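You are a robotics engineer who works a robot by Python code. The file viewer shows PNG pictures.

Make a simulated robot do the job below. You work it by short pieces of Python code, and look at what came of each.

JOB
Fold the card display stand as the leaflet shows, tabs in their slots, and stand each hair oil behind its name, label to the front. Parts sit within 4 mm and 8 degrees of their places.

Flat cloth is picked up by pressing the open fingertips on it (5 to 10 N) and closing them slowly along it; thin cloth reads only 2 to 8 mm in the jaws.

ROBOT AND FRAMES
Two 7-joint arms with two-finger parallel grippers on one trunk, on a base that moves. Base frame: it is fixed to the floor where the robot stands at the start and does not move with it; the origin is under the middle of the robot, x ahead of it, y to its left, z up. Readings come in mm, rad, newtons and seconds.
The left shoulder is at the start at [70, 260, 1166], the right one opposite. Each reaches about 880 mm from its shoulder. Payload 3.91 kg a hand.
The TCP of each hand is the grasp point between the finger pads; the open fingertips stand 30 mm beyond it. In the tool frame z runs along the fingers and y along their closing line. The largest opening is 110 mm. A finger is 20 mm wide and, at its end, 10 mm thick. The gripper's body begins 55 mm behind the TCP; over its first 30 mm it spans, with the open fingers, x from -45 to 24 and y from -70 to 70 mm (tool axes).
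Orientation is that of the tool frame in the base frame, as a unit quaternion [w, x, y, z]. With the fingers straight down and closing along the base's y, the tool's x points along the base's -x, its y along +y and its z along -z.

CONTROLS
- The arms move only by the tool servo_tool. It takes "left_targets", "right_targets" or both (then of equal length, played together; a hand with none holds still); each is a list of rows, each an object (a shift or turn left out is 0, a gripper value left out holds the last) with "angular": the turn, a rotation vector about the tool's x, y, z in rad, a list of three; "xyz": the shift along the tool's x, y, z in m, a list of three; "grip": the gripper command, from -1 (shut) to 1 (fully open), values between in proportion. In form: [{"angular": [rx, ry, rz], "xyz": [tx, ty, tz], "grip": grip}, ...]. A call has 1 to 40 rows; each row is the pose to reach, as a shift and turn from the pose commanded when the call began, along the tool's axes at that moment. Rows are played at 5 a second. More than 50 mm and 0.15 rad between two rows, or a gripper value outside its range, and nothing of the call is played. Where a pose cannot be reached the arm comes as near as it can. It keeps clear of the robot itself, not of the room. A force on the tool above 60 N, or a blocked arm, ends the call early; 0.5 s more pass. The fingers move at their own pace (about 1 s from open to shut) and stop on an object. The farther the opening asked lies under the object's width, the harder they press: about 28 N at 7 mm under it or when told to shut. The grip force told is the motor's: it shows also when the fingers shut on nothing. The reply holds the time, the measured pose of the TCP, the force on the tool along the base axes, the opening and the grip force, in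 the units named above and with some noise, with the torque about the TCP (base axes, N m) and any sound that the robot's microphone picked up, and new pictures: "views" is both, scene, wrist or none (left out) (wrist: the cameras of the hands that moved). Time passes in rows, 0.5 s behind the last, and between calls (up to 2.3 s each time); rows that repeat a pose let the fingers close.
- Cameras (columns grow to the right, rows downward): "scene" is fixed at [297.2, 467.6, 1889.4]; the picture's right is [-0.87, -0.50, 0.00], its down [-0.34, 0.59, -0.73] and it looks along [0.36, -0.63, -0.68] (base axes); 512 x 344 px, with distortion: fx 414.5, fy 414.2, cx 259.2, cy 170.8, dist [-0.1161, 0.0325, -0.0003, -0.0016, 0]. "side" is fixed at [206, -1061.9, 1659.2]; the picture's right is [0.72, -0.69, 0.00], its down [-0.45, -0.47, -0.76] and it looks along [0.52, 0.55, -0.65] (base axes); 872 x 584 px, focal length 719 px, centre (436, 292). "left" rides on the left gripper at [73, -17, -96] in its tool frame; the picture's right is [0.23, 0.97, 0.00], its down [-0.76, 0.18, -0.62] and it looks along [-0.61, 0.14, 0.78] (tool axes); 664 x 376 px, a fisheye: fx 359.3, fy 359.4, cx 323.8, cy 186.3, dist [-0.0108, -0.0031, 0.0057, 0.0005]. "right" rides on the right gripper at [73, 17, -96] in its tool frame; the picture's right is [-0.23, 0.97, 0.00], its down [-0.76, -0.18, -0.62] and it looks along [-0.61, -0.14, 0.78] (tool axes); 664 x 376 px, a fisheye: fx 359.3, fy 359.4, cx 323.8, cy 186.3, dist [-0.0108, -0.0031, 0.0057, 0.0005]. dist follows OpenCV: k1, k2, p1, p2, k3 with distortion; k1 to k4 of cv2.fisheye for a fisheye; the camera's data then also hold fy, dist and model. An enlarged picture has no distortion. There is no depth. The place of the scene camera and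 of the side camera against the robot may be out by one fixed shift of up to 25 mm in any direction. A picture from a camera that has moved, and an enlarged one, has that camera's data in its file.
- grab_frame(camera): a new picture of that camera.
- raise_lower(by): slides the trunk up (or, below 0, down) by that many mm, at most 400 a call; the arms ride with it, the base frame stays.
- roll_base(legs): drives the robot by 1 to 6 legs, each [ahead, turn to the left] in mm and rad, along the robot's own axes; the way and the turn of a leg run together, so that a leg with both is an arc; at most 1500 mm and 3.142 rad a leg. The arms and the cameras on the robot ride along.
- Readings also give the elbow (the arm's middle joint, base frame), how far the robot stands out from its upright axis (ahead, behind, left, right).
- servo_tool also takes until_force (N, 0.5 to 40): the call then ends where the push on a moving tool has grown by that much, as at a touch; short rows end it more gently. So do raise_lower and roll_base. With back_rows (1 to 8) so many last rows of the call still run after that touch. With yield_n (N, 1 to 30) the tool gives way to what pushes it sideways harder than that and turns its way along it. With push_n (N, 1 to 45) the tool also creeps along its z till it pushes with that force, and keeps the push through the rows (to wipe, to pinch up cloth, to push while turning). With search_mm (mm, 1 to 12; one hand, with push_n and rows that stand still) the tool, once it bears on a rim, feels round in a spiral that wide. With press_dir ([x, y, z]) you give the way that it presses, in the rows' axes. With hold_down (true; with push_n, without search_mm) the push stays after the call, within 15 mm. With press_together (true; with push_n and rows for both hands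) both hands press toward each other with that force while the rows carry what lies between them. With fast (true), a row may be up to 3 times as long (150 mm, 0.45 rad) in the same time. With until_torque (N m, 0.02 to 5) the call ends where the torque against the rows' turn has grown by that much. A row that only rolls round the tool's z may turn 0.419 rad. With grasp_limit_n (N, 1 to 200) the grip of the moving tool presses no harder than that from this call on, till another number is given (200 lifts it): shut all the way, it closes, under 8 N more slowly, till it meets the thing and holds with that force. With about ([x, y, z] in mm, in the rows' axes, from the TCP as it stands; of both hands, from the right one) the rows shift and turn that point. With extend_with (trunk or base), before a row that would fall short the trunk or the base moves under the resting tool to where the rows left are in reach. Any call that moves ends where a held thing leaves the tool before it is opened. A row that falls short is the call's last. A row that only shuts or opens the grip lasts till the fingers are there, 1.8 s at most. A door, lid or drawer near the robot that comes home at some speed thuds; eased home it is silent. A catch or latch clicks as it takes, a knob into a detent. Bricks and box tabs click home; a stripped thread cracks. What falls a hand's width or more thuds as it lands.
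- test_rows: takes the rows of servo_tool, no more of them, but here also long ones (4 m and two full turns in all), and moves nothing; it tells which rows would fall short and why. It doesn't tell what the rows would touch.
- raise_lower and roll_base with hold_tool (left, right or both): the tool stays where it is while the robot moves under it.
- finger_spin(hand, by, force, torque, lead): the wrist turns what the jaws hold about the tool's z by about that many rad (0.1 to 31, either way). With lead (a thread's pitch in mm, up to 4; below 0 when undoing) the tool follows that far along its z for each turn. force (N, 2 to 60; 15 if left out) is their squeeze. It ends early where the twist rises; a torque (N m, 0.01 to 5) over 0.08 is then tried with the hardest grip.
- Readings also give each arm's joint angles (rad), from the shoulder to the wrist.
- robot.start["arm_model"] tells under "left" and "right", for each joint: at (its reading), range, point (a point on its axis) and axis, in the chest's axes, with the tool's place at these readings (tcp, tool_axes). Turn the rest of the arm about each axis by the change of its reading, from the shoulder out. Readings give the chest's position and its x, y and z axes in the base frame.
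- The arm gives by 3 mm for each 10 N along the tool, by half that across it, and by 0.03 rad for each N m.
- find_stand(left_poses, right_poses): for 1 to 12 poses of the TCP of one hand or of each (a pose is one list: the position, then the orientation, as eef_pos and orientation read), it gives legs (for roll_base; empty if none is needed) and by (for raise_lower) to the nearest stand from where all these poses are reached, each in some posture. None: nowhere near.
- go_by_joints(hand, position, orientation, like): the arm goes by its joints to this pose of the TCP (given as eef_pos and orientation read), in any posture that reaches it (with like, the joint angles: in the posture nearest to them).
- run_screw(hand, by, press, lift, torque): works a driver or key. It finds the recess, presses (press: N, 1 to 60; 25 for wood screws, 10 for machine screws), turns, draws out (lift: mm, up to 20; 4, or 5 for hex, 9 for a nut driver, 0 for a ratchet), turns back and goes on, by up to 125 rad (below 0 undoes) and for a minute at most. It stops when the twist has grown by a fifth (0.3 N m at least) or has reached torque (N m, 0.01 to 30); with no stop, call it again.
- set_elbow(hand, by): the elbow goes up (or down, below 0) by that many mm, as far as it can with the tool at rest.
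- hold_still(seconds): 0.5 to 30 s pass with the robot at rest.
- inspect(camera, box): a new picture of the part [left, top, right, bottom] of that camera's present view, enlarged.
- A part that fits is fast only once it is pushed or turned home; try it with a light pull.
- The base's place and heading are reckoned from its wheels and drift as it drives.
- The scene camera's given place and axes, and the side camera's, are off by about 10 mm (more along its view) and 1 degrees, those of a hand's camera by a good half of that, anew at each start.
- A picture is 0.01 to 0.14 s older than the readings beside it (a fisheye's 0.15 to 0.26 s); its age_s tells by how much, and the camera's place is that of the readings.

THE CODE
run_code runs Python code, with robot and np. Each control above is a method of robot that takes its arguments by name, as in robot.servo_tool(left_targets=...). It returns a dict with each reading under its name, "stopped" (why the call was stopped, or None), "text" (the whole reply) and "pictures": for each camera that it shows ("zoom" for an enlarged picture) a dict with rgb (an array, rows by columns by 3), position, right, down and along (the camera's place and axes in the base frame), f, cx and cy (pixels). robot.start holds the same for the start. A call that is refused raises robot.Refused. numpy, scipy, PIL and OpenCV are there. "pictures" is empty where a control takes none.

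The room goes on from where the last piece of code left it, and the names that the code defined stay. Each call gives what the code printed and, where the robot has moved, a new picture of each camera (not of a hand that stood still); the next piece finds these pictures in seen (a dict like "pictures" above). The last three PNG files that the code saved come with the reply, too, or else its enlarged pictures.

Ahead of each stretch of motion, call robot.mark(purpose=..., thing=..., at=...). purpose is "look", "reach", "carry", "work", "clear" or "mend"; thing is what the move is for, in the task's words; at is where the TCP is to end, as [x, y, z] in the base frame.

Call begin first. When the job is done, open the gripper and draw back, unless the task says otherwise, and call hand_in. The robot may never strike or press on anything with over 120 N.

Request:
begin()

```text
The code runs in /workdir/runs/start0.
clock: 0.0
left_eef_pos: [316.2, -15.4, 1147.8]
left_orientation: [0.0, 0.0, 1.0, 0.0]
left_force: [0.1, -0.6, -0.3]
left_wrist_torque: [0.02, -0.04, 0.01]
left_width: 109.8
left_finger_force: 0.2
left_joint angles: [2.361, 0.019, -1.503, 2.032, -1.213, 0.724, -2.532]
left_elbow: [333.3, 240.0, 1438.1]
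right_eef_pos: [410.2, -481.7, 1158.7]
right_orientation: [0.0, 0.0, 1.0, 0.0]
right_force: [0.0, 0.3, -0.3]
right_wrist_torque: [-0.02, 0.02, 0.01]
right_width: 110.0
right_finger_force: 0.0
right_joint angles: [-0.197, 2.419, 0.234, 1.871, -1.208, 0.763, 2.21]
right_elbow: [152.4, -506.3, 1442.3]
trunk travel left (down, up): [-676.0, 264.0]
robot x, y, heading: [-1.8, -1.1, 0.005]
stands out: [463.0, 284.0, 323.0, 586.0]
chest position: [0.2, -0.1, 1165.4]
chest axes: [[1.0, 0.0, -0.0001], [0.0, 1.0, 0.0002], [0.0001, -0.0002, 1.0]]
at 0 s; pictures: scene, right, left, side
```

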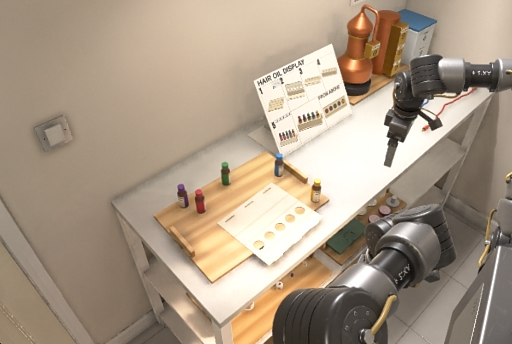

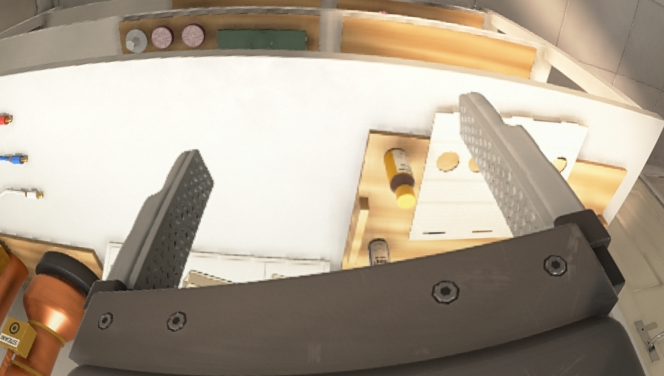

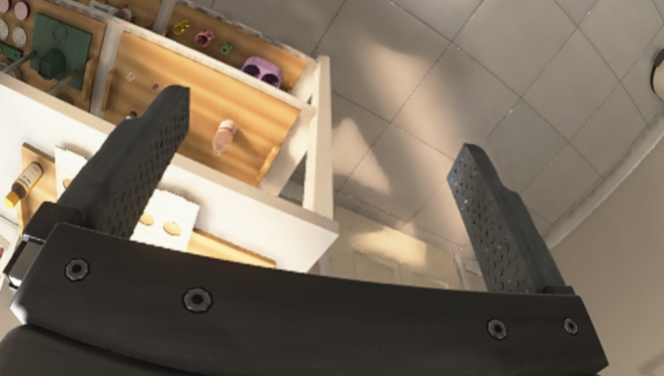

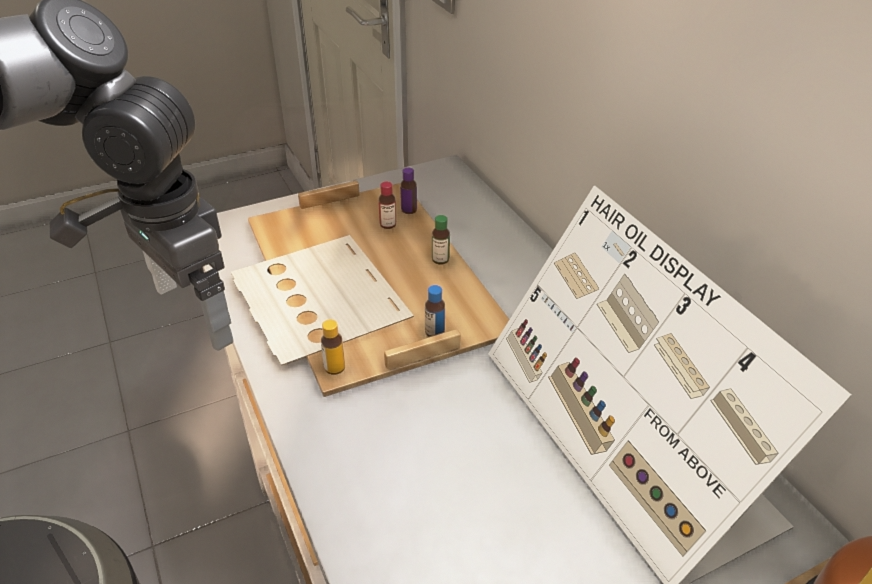

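```python
from PIL import Image
import cv2
def save(a,n): Image.fromarray(a).save(n)
print(robot.start.keys())
for k,v in robot.start['pictures'].items(): print(k,{a:b for a,b in v.items() if a!='rgb'})
r=robot.inspect(camera='side',box=[480,170,872,584]); z=r['pictures']['zoom']; print(z['rgb'].shape,{a:b for a,b in z.items() if a!='rgb'}); save(z['rgb'],'a.png')
r=robot.inspect(camera='scene',box=[245,35,365,160]); z=r['pictures']['zoom']; save(z['rgb'],'b.png')
r=robot.inspect(camera='side',box=[215,150,525,410]); z=r['pictures']['zoom']; save(z['rgb'],'c.png')
print(robot.start['arm_model'])
```

```text
dict_keys(['stopped', 'text', 'clock', 'left_eef_pos', 'left_orientation', 'left_force', 'left_wrist_torque', 'left_width', 'left_finger_force', 'left_joint angles', 'left_elbow', 'right_eef_pos', 'right_orientation', 'right_force', 'right_wrist_torque', 'right_width', 'right_finger_force', 'right_joint angles', 'right_elbow', 'trunk travel left (down, up)', 'robot x, y, heading', 'stands out', 'chest position', 'chest axes', 'pictures', 'arm_model'])
scene {'position': array([ 297.2,  467.6, 1889.4]), 'right': array([-0.8688, -0.4952,  0.    ]), 'down': array([-0.3384,  0.5937, -0.7301]), 'along': array([ 0.3615, -0.6343, -0.6833]), 'f': 414.5, 'cx': 259.2, 'cy': 170.8, 'fy': 414.2, 'dist': array([-0.1161,  0.0325, -0.0003, -0.0016,  0.    ]), 'model': 'radial', 'age_s': 0.063}
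right {'position': array([ 336.6, -464.5, 1254.4]), 'right': array([0.2264, 0.9741, 0.0012]), 'down': array([ 0.7616, -0.1778,  0.6231]), 'along': array([ 0.6072, -0.1401, -0.7821]), 'f': 359.3, 'cx': 323.8, 'cy': 186.3, 'fy': 359.4, 'dist': array([-0.0108, -0.0031,  0.0057,  0.0005]), 'model': 'fisheye', 'age_s': 0.179}
left {'position': array([ 243. ,  -32.5, 1243. ]), 'right': array([-2.279e-01,  9.737e-01, -4.000e-04]), 'down': array([0.7608, 0.1783, 0.6241]), 'along': array([ 0.6076,  0.1419, -0.7814]), 'f': 359.3, 'cx': 323.8, 'cy': 186.3, 'fy': 359.4, 'dist': array([-0.0108, -0.0031,  0.0057,  0.0005]), 'model': 'fisheye', 'age_s': 0.193}
side {'position': array([  206. , -1061.9,  1659.2]), 'right': array([ 0.7217, -0.6922,  0.    ]), 'down': array([-0.4519, -0.4711, -0.7575]), 'along': array([ 0.5244,  0.5467, -0.6528]), 'f': 718.9, 'cx': 436.0, 'cy': 292.0, 'age_s': 0.086}
(584, 872, 3) {'position': array([  206. , -1061.9,  1659.2]), 'right': array([ 0.7217, -0.6922,  0.    ]), 'down': array([-0.4519, -0.4711, -0.7575]), 'along': array([ 0.5244,  0.5467, -0.6528]), 'f': 1014.0, 'cx': 257.0, 'cy': 172.1, 'age_s': 0.086}
{'left': {'at': [2.36108, 0.0185, -1.50255, 2.03226, -1.2137, 0.72501, -2.53247], 'range': [[-1.15192, 2.96706], [-0.40143, 2.56563], [-2.56563, 2.56563], [0.03491, 2.51327], [-1.46608, 1.46608], [-2.00713, 2.00713], [-3.00197, 3.00197]], 'point': [[69.8, 188.0, 0.0], [69.8, 260.4, 0.0], [149.7, 262.5, 80.7], [334.9, 236.5, 270.8], [273.9, 14.1, 230.7], [316.1, -15.3, 172.7], [316.1, -15.4, 117.7]], 'axis': [[0.0, -1.0, 0.0002], [-0.7107, 0.0001, 0.7035], [-0.7034, -0.0187, -0.7106], [0.7099, -0.0684, -0.701], [-0.614, 0.4273, -0.6636], [0.5713, 0.8207, -0.0002], [-0.0003, 0.0005, 1.0]], 'slides': [False, False, False, False, False, False, False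], 'tcp': [316.2, -15.4, -17.3], 'tool_axes': [[-1.0, -0.0009, -0.0003], [-0.0009, 1.0, -0.0005], [0.0003, -0.0005, -1.0]]}, 'right': {'at': [-0.19775, 2.41868, 0.23353, 1.87117, -1.20794, 0.76236, 2.20994], 'range': [[-1.15192, 2.96706], [-0.40143, 2.56563], [-2.56563, 2.56563], [0.03491, 2.51327], [-1.46608, 1.46608], [-2.00713, 2.00713], [-3.00197, 3.00197]], 'point': [[69.8, -187.5, 0.1], [69.8, -259.9, 0.1], [86.6, -335.0, 83.6], [156.1, -504.8, 277.2], [377.5, -438.9, 239.0], [409.4, -481.8, 182.9], [409.4, -481.8, 127.9]], 'axis': [[0.0, -1.0, 0.0002], [-0.9805, 0.0, 0.1963], [0.1472, -0.6614, 0.7354], [-0.1006, 0.7297, 0.6764], [0.4318, -0.5804, 0.6904], [0.8023, 0.597, 0.0001], [-0.0001, 0.0003, -1.0]], 'slides': [False, False, False, False, False, False, False], 'tcp': [409.4, -481.8, -7.1], 'tool_axes': [[-1.0, -0.0005, 0.0001], [-0.0005, 1.0, 0.0003], [-0.0001, 0.0003, -1.0]]}}
at 0 s; pictures: a.png, b.png, c.png
```

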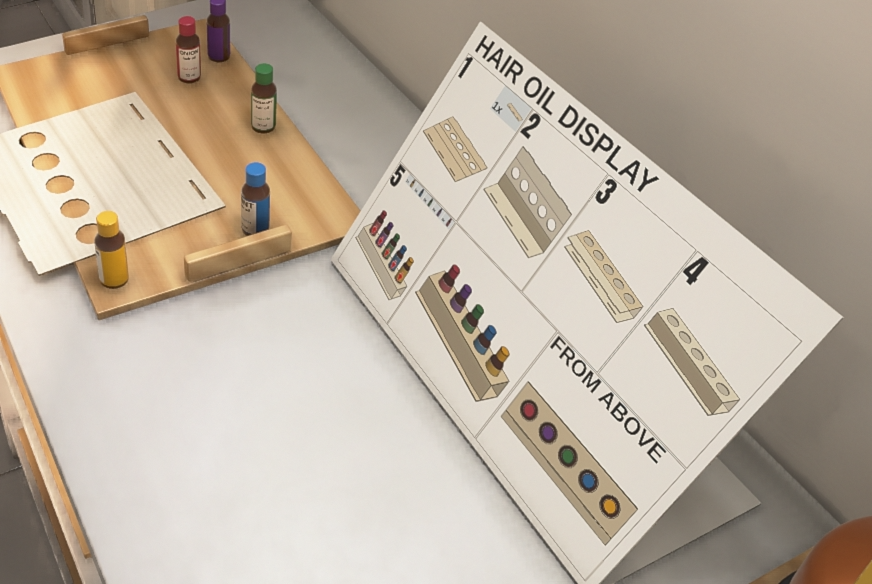

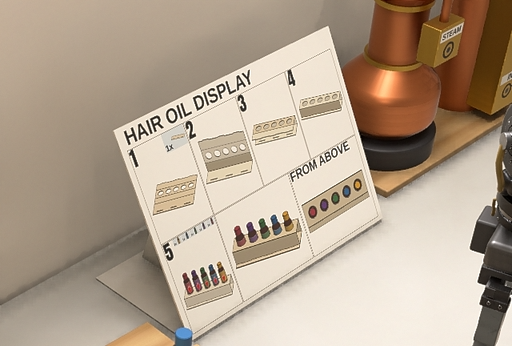

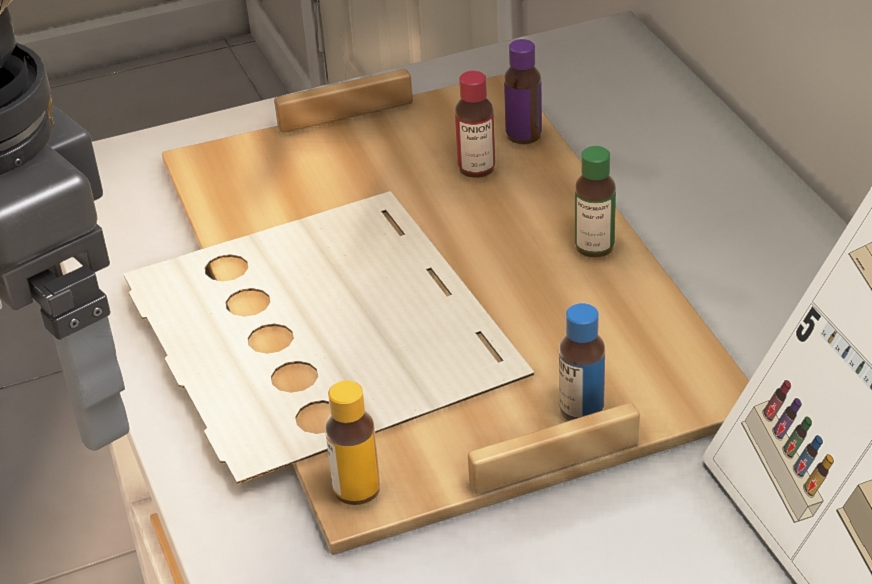

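```python
def zoom(cam,box,n=None):
    r=robot.inspect(camera=cam,box=box); z=r['pictures']['zoom']
    if n: save(z['rgb'],n)
    return z
z1=zoom('side',[535,215,680,315],'a.png')
z2=zoom('side',[580,260,725,405],'b.png')
z3=zoom('side',[645,320,800,475],'c.png')
```

```text
at 0 s; pictures: a.png, b.png, c.png
```

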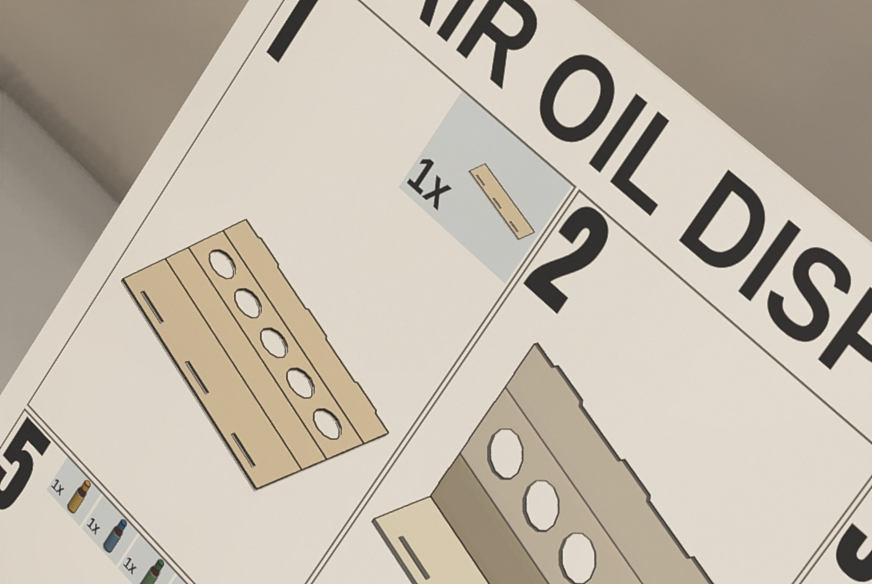

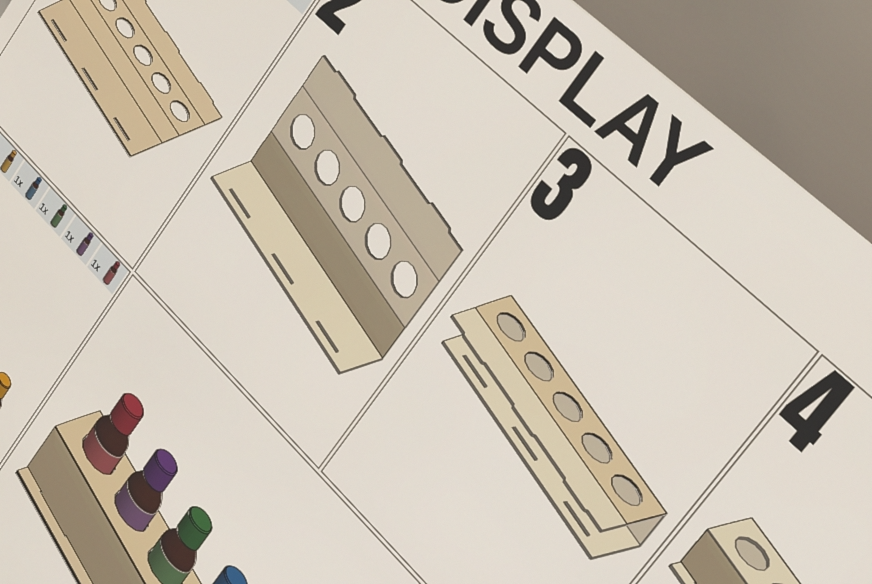

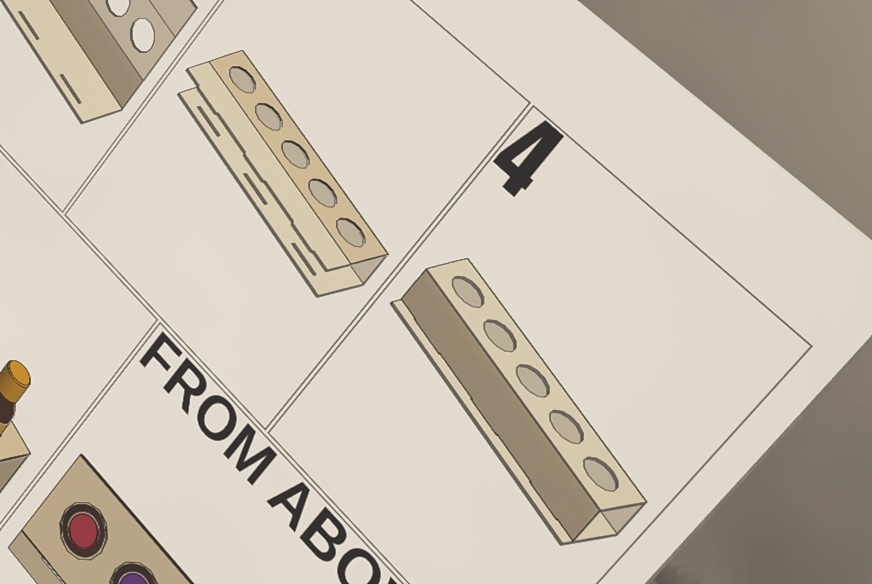

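```python
z4=zoom('side',[490,290,640,460],'a.png')
z5=zoom('scene',[262,70,322,115],'b.png')
z6=zoom('scene',[290,55,350,100],'c.png')
```

```text
at 0 s; pictures: a.png, b.png, c.png
```

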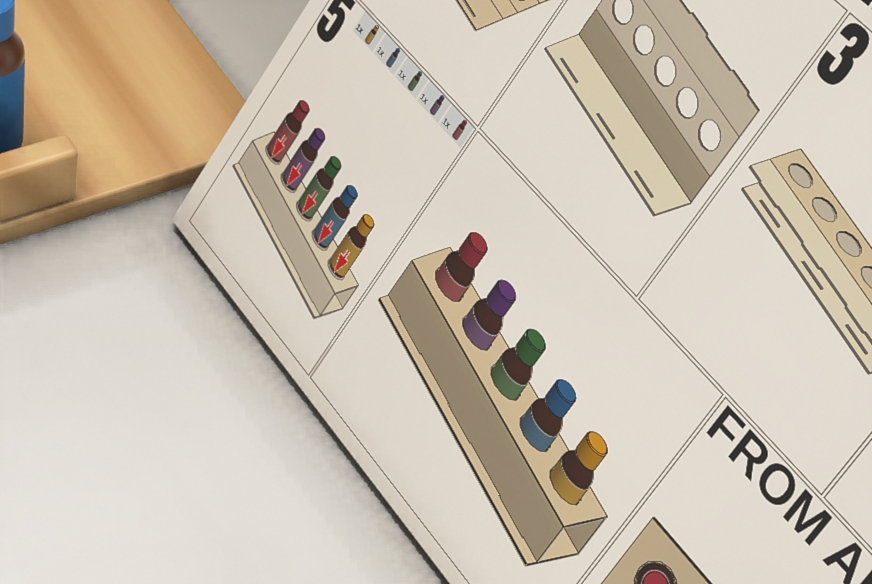

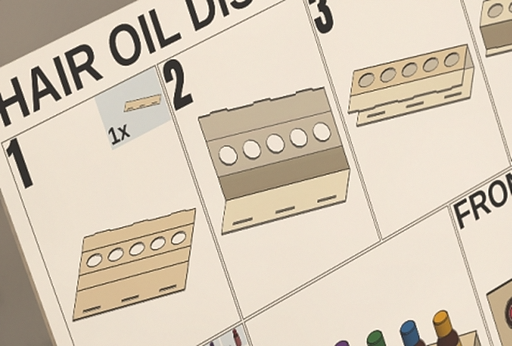

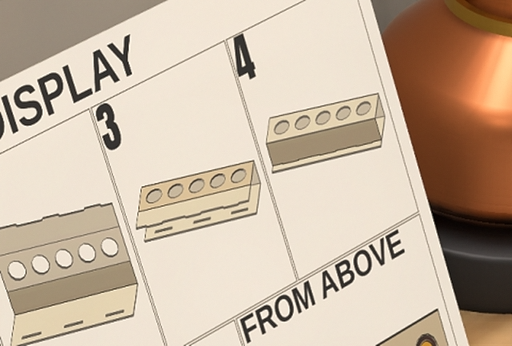

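```python
zs=zoom('side',[222,225,432,375],'a.png')
zc=zoom('scene',[205,175,335,275],'b.png')
zr=zoom('right',[350,80,640,280],'c.png')
for z in (zs,zc,zr): print(z['rgb'].shape,{a:b for a,b in z.items() if a!='rgb'})
```

```text
(584, 872, 3) {'position': array([  206. , -1061.9,  1659.2]), 'right': array([ 0.7217, -0.6922,  0.    ]), 'down': array([-0.4519, -0.4711, -0.7575]), 'along': array([ 0.5244,  0.5467, -0.6528]), 'f': 2798.8, 'cx': 860.4, 'cy': 260.9, 'age_s': 0.086}
(346, 512, 3) {'position': array([ 297.2,  467.6, 1889.4]), 'right': array([-0.8688, -0.4952,  0.    ]), 'down': array([-0.3384,  0.5937, -0.7301]), 'along': array([ 0.3615, -0.6343, -0.6833]), 'f': 1413.1, 'cx': 218.1, 'cy': -14.4, 'age_s': 0.063}
(664, 664, 3) {'position': array([ 336.6, -464.5, 1254.4]), 'right': array([0.2264, 0.9741, 0.0012]), 'down': array([ 0.7616, -0.1778,  0.6231]), 'along': array([ 0.6072, -0.1401, -0.7821]), 'f': 547.6, 'cx': -40.3, 'cy': 347.0, 'age_s': 0.179}
at 0 s; pictures: a.png, b.png, c.png
```

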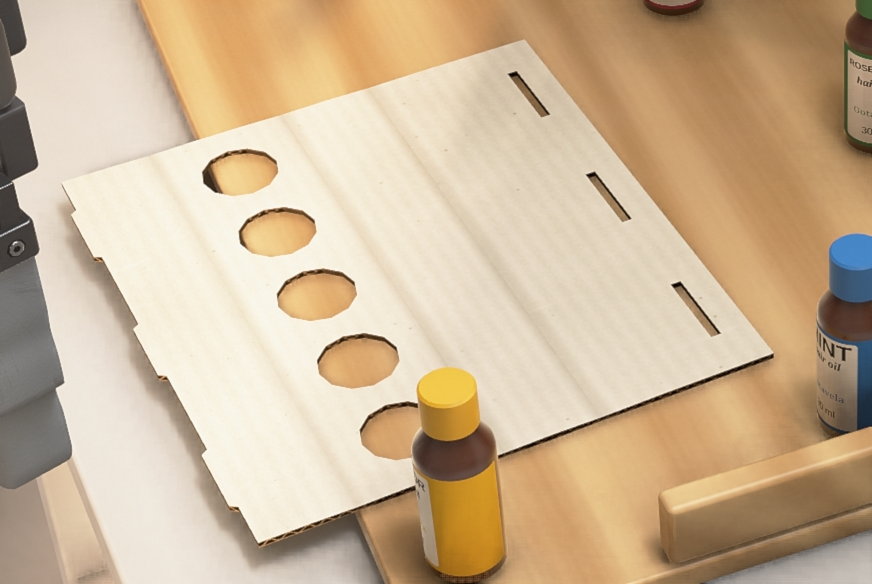

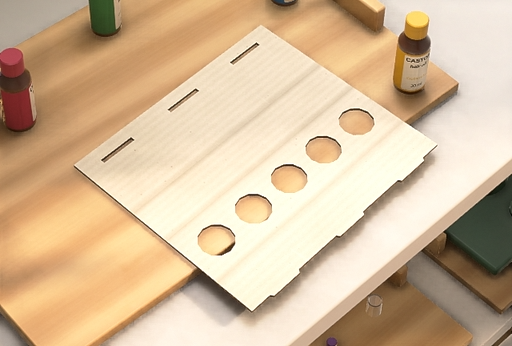

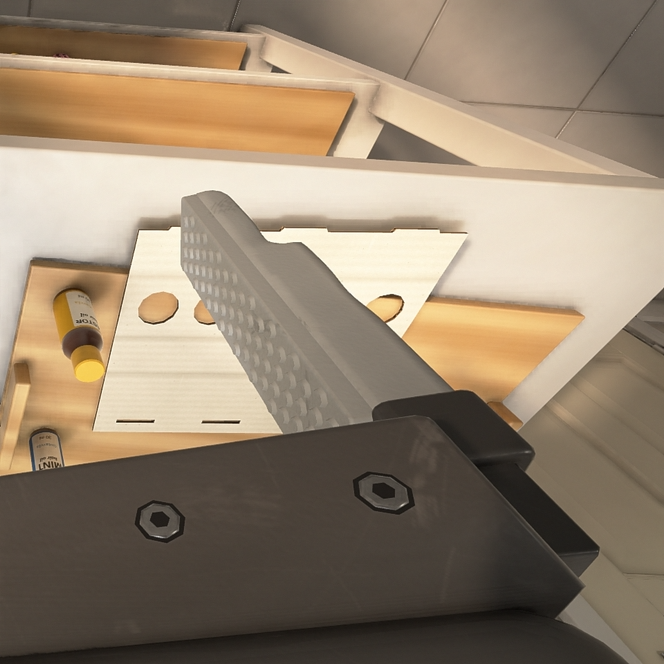

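```python
np.set_printoptions(precision=1,suppress=True)
def ray(p,uv):
    u,v=uv
    fy=p.get('fy',p['f'])
    if p.get('model')=='fisheye':
        K=np.array([[p['f'],0,p['cx']],[0,fy,p['cy']],[0,0,1]])
        x,y=cv2.fisheye.undistortPoints(np.array([[[u,v]]],float),K,np.array(p['dist'],float))[0,0]
    elif p.get('model')=='radial':
        K=np.array([[p['f'],0,p['cx']],[0,fy,p['cy']],[0,0,1]])
        x,y=cv2.undistortPoints(np.array([[[u,v]]],float),K,np.array(p['dist'],float))[0,0]
    else: x,y=(u-p['cx'])/p['f'],(v-p['cy'])/fy
    d=np.array(p['along'])+x*np.array(p['right'])+y*np.array(p['down'])
    return np.array(p['position'],float),d/np.linalg.norm(d)
def tri(obs):
    A=np.zeros((3,3));b=np.zeros(3);rs=[ray(p,uv) for p,uv in obs]
    for o,d in rs:
        M=np.eye(3)-np.outer(d,d);A+=M;b+=M@o
    X=np.linalg.solve(A,b)
    return X,[round(float(np.linalg.norm(np.cross(X-o,d))),1) for o,d in rs]
def onz(p,uv,z):
    o,d=ray(p,uv);return o+d*(z-o[2])/d[2]
def proj(p,X):
    X=np.array(X,float)-p['position'];c=np.array([X@p['right'],X@p['down'],X@p['along']])
    fy=p.get('fy',p['f']);K=np.array([[p['f'],0,p['cx']],[0,fy,p['cy']],[0,0,1]])
    if p.get('model')=='fisheye': return cv2.fisheye.projectPoints(c.reshape(1,1,3),np.zeros(3),np.zeros(3),K,np.array(p['dist'],float))[0].ravel()
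    if p.get('model')=='radial': return cv2.projectPoints(c.reshape(1,1,3),np.zeros(3),np.zeros(3),K,np.array(p['dist'],float))[0].ravel()
    return np.array([p['cx']+p['f']*c[0]/c[2],p['cy']+fy*c[1]/c[2]])
P={'FL':[(zs,(526,40)),(zc,(75,165))],
'FR':[(zs,(773,354)),(zc,(261,26)),(zr,(93,431))],
'NL':[(zs,(62,183)),(zc,(251,310)),(zr,(467,233))],
'NR':[(zs,(259,543)),(zc,(437,146)),(zr,(138,229))],
'h1':[(zs,(240,172)),(zc,(216,240))],
'h2':[(zs,(277.5,231.5)),(zc,(253,208.5))],
'h3':[(zs,(317,294)),(zc,(289,178.5))],
'h4':[(zs,(358,360.5)),(zc,(323,149.5))],
'h5':[(zs,(401,430.5)),(zc,(356.5,121.5)),(zr,(158,307))],
's1':[(zs,(529,94)),(zc,(117.5,149.5))],
's2':[(zs,(608.5,196)),(zc,(183.5,99.5)),(zr,(221,422))],
's3':[(zs,(696,308)),(zc,(244.5,53)),(zr,(135,421))]}
W={}
for k,o in P.items():
    W[k],e=tri(o[:2]);print(k,W[k],e, tri(o) if len(o)>2 else '',tri(o[1:]) if len(o)>2 else '',tri([o[0],o[2]]) if len(o)>2 else '')
for a,b in [('FL','FR'),('NL','NR'),('FL','NL'),('FR','NR'),('h1','h5')]: print(a,b,np.linalg.norm(W[a]-W[b]))
zs2=zoom('side',[360,160,480,275],'a.png')
zc2=zoom('scene',[165,145,255,220],'b.png')
zc3=zoom('scene',[100,120,360,330],'c.png')
```

```text
FL [ 824.2 -191.5  884.6] [0.6, 0.6]   
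FR [ 760.4 -432.5  887.1] [0.0, 0.0] (array([ 759.7, -430.1,  885.6]), [2.1, 2.8, 4.4]) (array([ 757. , -428.4,  888. ]), [3.2, 3.2]) (array([ 766.1, -425.7,  877.5]), [1.1, 1.1])
NL [ 610.  -134.4  885. ] [1.6, 1.6] (array([ 609.2, -135.2,  882.8]), [3.6, 0.2, 3.4]) (array([ 608.5, -136. ,  880.3]), [1.3, 1.3]) (array([ 610.7, -132.9,  880.7]), [3.5, 3.5])
NR [ 546.4 -375.7  886.6] [2.4, 2.4] (array([ 546. , -376.6,  885.9]), [3.2, 1.9, 1.6]) (array([ 545.1, -377.3,  884. ]), [0.5, 0.5]) (array([ 546.2, -377.6,  887.6]), [2.3, 2.3])
h1 [ 670.7 -182.1  885.2] [1.4, 1.4]   
h2 [ 658.9 -227.8  885.8] [1.3, 1.3]   
h3 [ 646.8 -273.5  886.5] [1.5, 1.5]   
h4 [ 634.9 -319.   886.9] [1.2, 1.2]   
h5 [ 622.6 -364.7  887.8] [1.2, 1.2] (array([ 621.7, -364.3,  886.6]), [2.6, 0.6, 2.7]) (array([ 620.4, -364.3,  886.2]), [1.5, 1.5]) (array([ 623.9, -362.2,  883.2]), [2.4, 2.4])
s1 [ 799.3 -225.5  885.4] [0.0, 0.0]   
s2 [ 777.4 -308.2  886.9] [0.0, 0.0] (array([ 776.3, -306.6,  885.4]), [1.9, 2.5, 4.2]) (array([ 774.7, -306. ,  886.1]), [3.2, 3.2]) (array([ 782.8, -300.6,  877.3]), [1.6, 1.6])
s3 [ 756.  -390.3  887.9] [0.2, 0.2] (array([ 755.1, -388.5,  886.2]), [1.8, 2.8, 4.4]) (array([ 753.2, -387.7,  887.3]), [3.4, 3.4]) (array([ 760.5, -384.1,  878.7]), [1.7, 1.7])
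FL FR 249.35451665459703
NL NR 249.6264900525856
FL NL 221.7089930670686
FR NR 221.41764062026374
h1 h5 188.82981534170713
at 0 s; pictures: a.png, b.png, c.png
```

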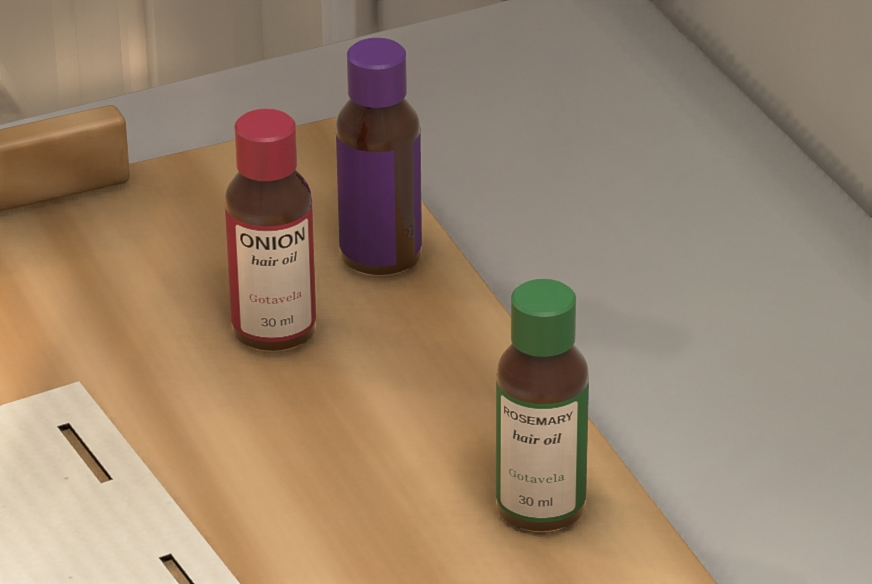

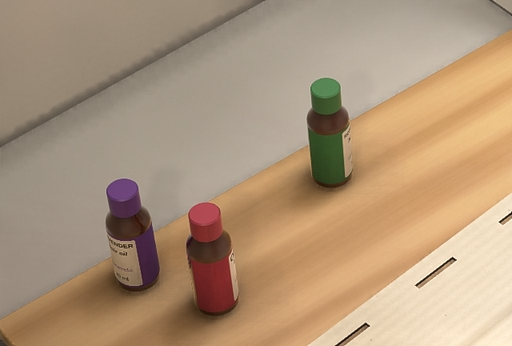

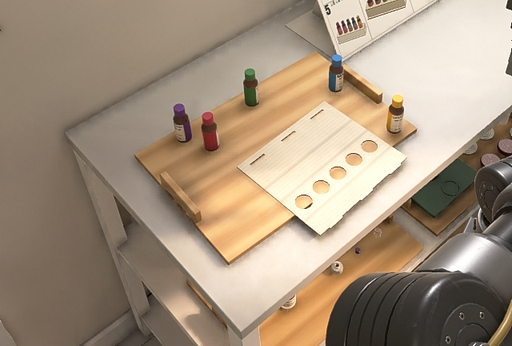

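```python
ea=(W['FL']+W['FR']-W['NL']-W['NR']);ea/=np.linalg.norm(ea)
eb=(W['FL']+W['NL']-W['FR']-W['NR']);eb/=np.linalg.norm(eb)
print(ea*1000,eb*1000,np.degrees(np.arctan2(ea[1],ea[0])),np.degrees(np.arctan2(eb[1],eb[0])))
O=(W['FL']+W['FR'])/2;print(O)
def rect(p,O,e1,e2,r1,r2,s):
    a=np.arange(r1[0],r1[1],1/s);b=np.arange(r2[0],r2[1],1/s)
    A,B=np.meshgrid(a,b)
    X=O+A[...,None]*e1+B[...,None]*e2-p['position']
    c=np.stack([X@p['right'],X@p['down'],X@p['along']],-1)
    x=c[...,0]/c[...,2];y=c[...,1]/c[...,2]
    if p.get('model')=='fisheye':
        r=np.hypot(c[...,0],c[...,1]);t=np.arctan2(r,c[...,2]);k=p['dist']
        td=t*(1+k[0]*t**2+k[1]*t**4+k[2]*t**6+k[3]*t**8);x=td*c[...,0]/r;y=td*c[...,1]/r
    u=p['cx']+p['f']*x;v=p['cy']+p.get('fy',p['f'])*y
    return cv2.remap(p['rgb'],u.astype(np.float32),v.astype(np.float32),cv2.INTER_CUBIC)
# homography rectification
H=cv2.getPerspectiveTransform(np.float32([(526,40),(773,354),(259,543),(62,183)]),np.float32([(0,0),(0,249.5),(221.5,249.5),(221.5,0)])*4+40)
im=cv2.warpPerspective(zs['rgb'],H,(1000,1080),flags=cv2.INTER_CUBIC)
g=im.astype(float); g=np.clip((g-170)*3,0,255).astype(np.uint8)
save(g,'a.png')
prof=im[50:100].mean((0,2))
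print([(round((i-40)/4,1),int(prof[i])) for i in range(40,930,8)])
ze=zoom('side',[270,300,420,400],'b.png')
zf=zoom('side',[222,255,312,375],'c.png')
```

```text
[ 966.4 -257.     0.2] [255.2 966.9  -8. ] -14.891641221441619 75.21478023394324
[ 792.3 -312.   885.8]
[(0.0, 145), (2.0, 192), (4.0, 188), (6.0, 187), (8.0, 192), (10.0, 193), (12.0, 190), (14.0, 188), (16.0, 192), (18.0, 193), (20.0, 190), (22.0, 192), (24.0, 199), (26.0, 200), (28.0, 200), (30.0, 204), (32.0, 211), (34.0, 212), (36.0, 212), (38.0, 215), (40.0, 219), (42.0, 218), (44.0, 216), (46.0, 220), (48.0, 222), (50.0, 220), (52.0, 219), (54.0, 223), (56.0, 223), (58.0, 221), (60.0, 222), (62.0, 225), (64.0, 225), (66.0, 222), (68.0, 223), (70.0, 226), (72.0, 226), (74.0, 219), (76.0, 216), (78.0, 212), (80.0, 215), (82.0, 225), (84.0, 232), (86.0, 230), (88.0, 231), (90.0, 234), (92.0, 234), (94.0, 233), (96.0, 234), (98.0, 236), (100.0, 236), (102.0, 234), (104.0, 236), (106.0, 238), (108.0, 236), (110.0, 234), (112.0, 236), (114.0, 237), (116.0, 229), (118.0, 225), (120.0, 218), (122.0, 223), (124.0, 230), (126.0, 232), (128.0, 232), (130.0, 235), (132.0, 236), (134.0, 234), (136.0, 235), (138.0, 237), (140.0, 237), (142.0, 236), (144.0, 236), (146.0, 234), (148.0, 225), (150.0, 223), (152.0, 219), (154.0, 229), (156.0, 234), (158.0, 236), (160.0, 238), (162.0, 239), (164.0, 237), (166.0, 236), (168.0, 238), (170.0, 239), (172.0, 237), (174.0, 237), (176.0, 238), (178.0, 234), (180.0, 226), (182.0, 222), (184.0, 229), (186.0, 233), (188.0, 236), (190.0, 238), (192.0, 237), (194.0, 234), (196.0, 235), (198.0, 237), (200.0, 236), (202.0, 233), (204.0, 234), (206.0, 236), (208.0, 234), (210.0, 233), (212.0, 235), (214.0, 236), (216.0, 235), (218.0, 233), (220.0, 236), (222.0, 145)]
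at 0 s; pictures: a.png, b.png, c.png
```

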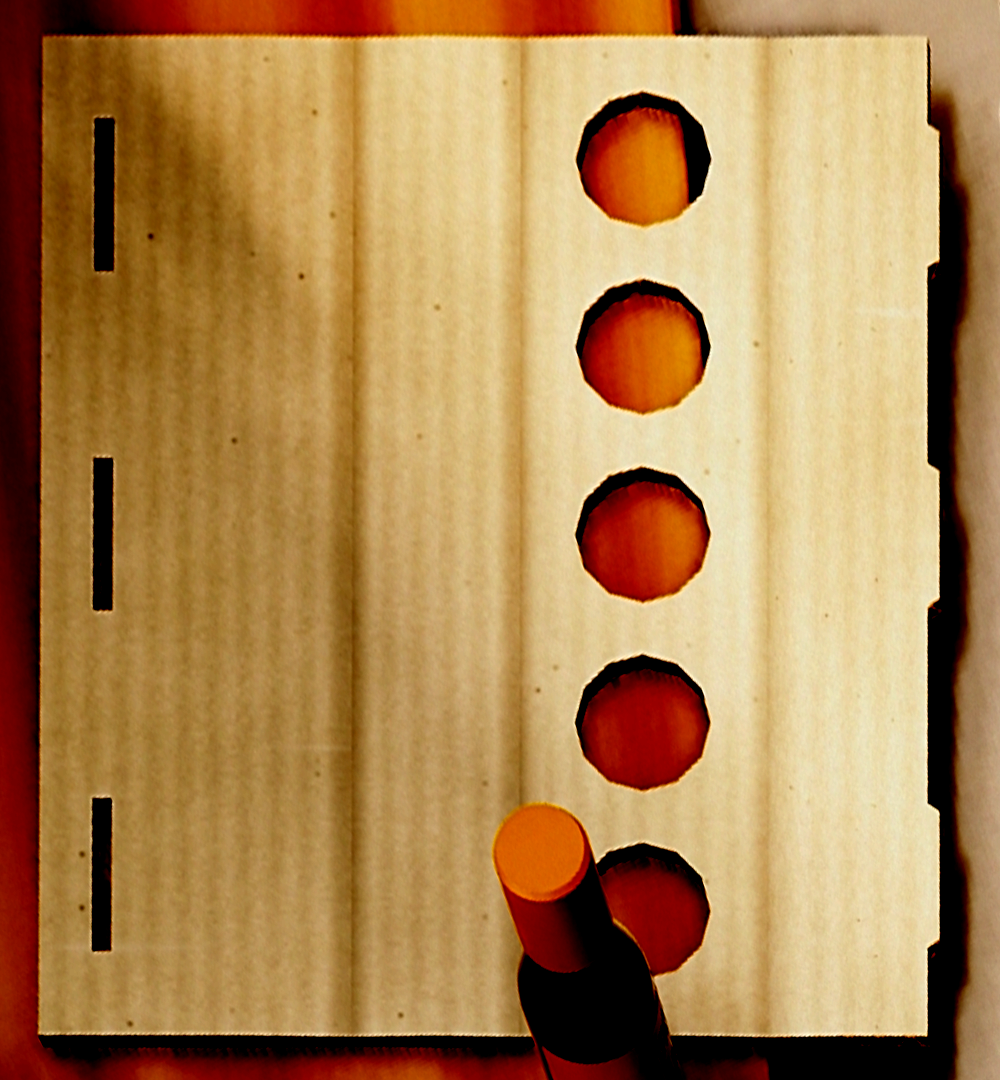

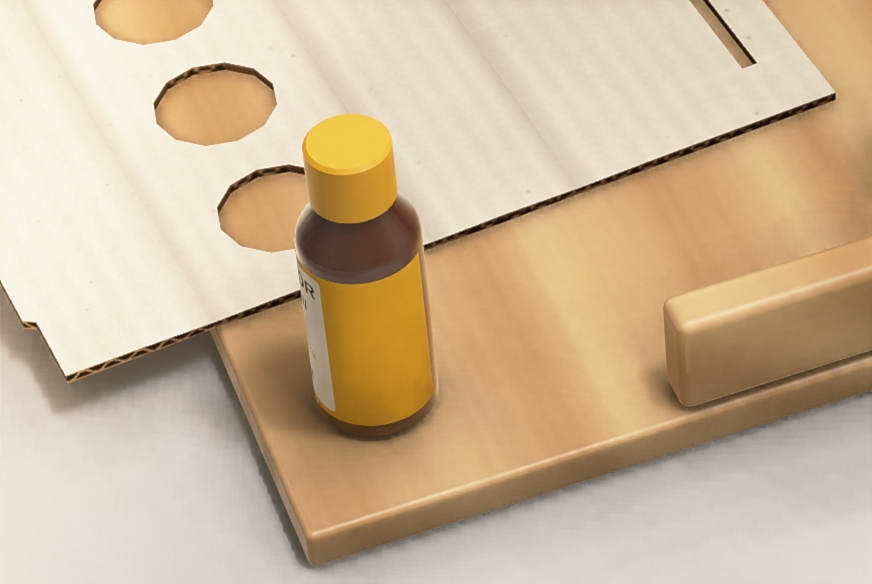

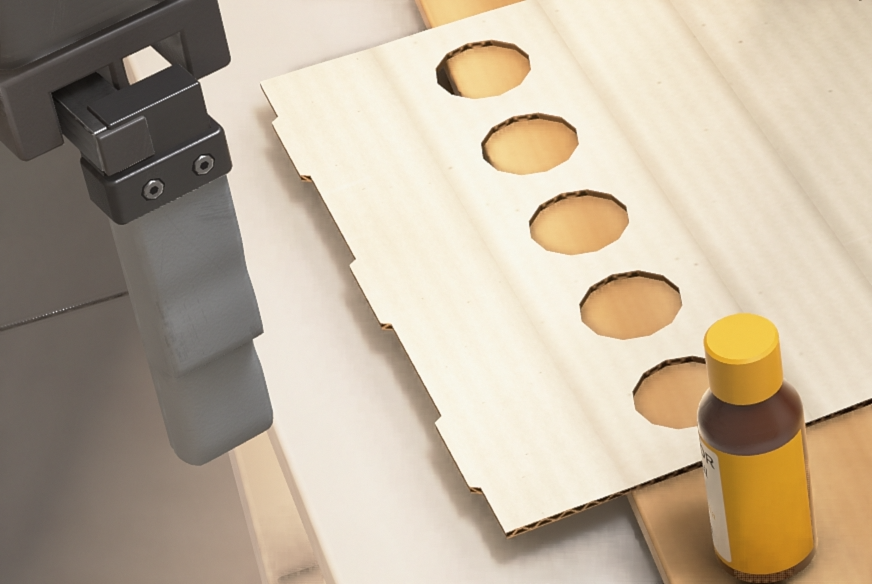

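```python
B={}
for k,o in {'red':[(zs2,(265,126)),(zc2,(204.5,214))],'purple':[(zs2,(376.5,54)),(zc2,(122,190))],'green':[(zs2,(543.5,298)),(zc2,(326,88))],'yellow':[(zs,(447,387)),(zc,(417,21))]}.items():
    B[k],e=tri(o);print(k,B[k],e)
print(tri([(zs,(447,387)),(zc,(417,21)),(zr,(90,370))]))
print('tray NR top',tri([(ze,(309,536)),(zc,(458,84))]),tri([(ze,(309,536)),(zc,(458,84)),(zr,(30,264))]))
zs3=zoom('side',[375,265,520,380],'a.png')
zc4=zoom('scene',[250,135,340,215],'b.png')
zg=zoom('side',[20,140,260,360],'c.png')
```

```text
red [ 899.5 -211.8  969.2] [0.6, 0.6]
purple [ 961.2 -202.3  968.8] [1.2, 1.2]
green [ 895.7 -356.3  971.1] [1.1, 1.1]
yellow [ 601.1 -434.6  972.1] [2.1, 2.1]
(array([ 600.3, -433.8,  970.8]), [3.5, 1.3, 2.9])
tray NR top (array([ 559.7, -459.7,  884.8]), [1.9, 1.9]) (array([ 559. , -459.6,  884. ]), [2.8, 0.9, 1.9])
at 0 s; pictures: a.png, b.png, c.png
```

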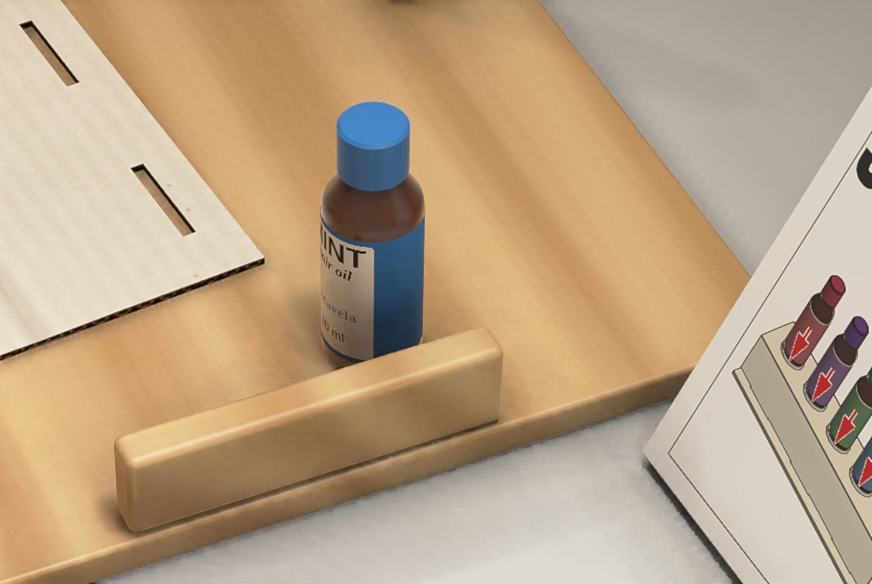

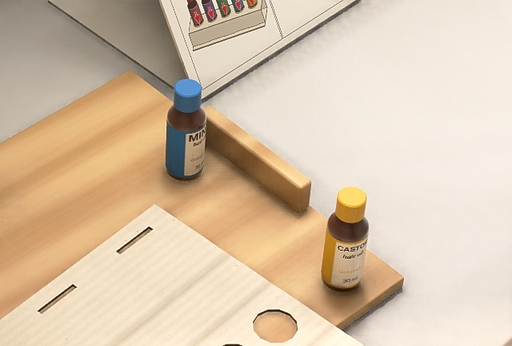

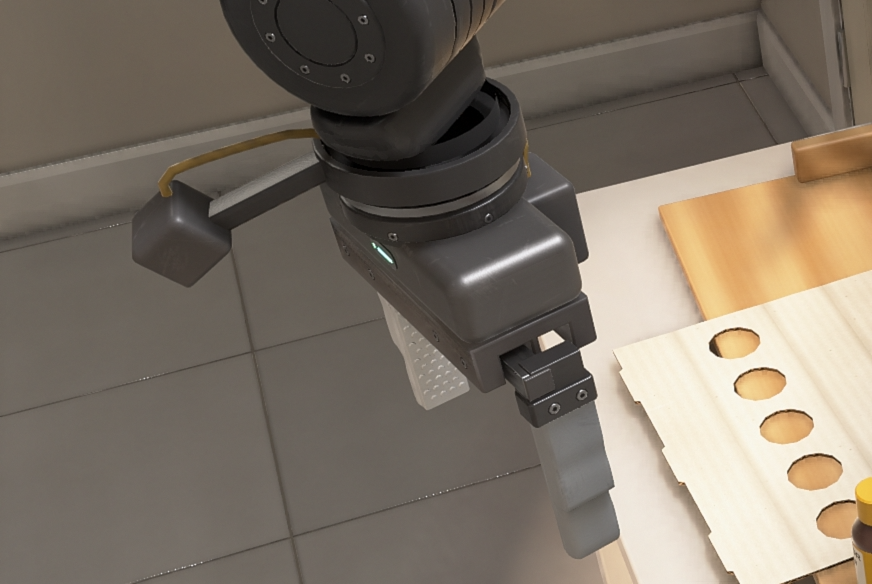

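```python
B['blue'],e=tri([(zs3,(373,124)),(zc4,(187.5,88))]);print(B['blue'],e)
S0=robot.start['pictures']['side']
import PIL.ImageDraw as D
def top(p,z,n):
    im=Image.fromarray(rect(p,np.array([0,0,z]),np.array([0,-1,0.]),np.array([-1,0,0.]),(-150,800),(-1100,-400),1))
    d=D.Draw(im)
    for y in range(100,-800,-100): d.line([(-y+150,0),(-y+150,700)],fill=(0,0,255));d.text((-y+152,2),str(y),fill=(255,0,0))
    for x in range(400,1100,100): d.line([(0,1100-x),(950,1100-x)],fill=(0,0,255));d.text((2,1100-x+2),str(x),fill=(255,0,0))
    im.save(n)
top(zc3,871,'a.png')
top(S0,883,'b.png')
# tray thickness
t=onz(ze,(309,536),884.8)
for dz in (10,12,14,16): print(dz,proj(ze,t-[0,0,dz]))
c=onz(ze,(835,93),887.1);print(proj(ze,c-[0,0,3]))
zt=zoom('side',[185,270,265,360])
im=Image.fromarray(zt['rgb']);d=D.Draw(im)
p=np.array(robot.start['right_eef_pos'])
for dx in(-10,10):
  for dy in (-55,-65):
    u=proj(zt,p+[dx,dy,-30]);d.ellipse([u[0]-2,u[1]-2,u[0]+2,u[1]+2],fill='red')
    u2=proj(zt,p+[dx,dy,55]);d.line([tuple(u),tuple(u2)],fill='red')
im.save('c.png')
```

```text
[ 760.3 -482.4  973.4] [0.3, 0.3]
10 [313.3 563. ]
12 [314.1 568.3]
14 [314.9 573.7]
16 [315.8 579.1]
[835.4 101. ]
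at 0 s; pictures: a.png, b.png, c.png
```

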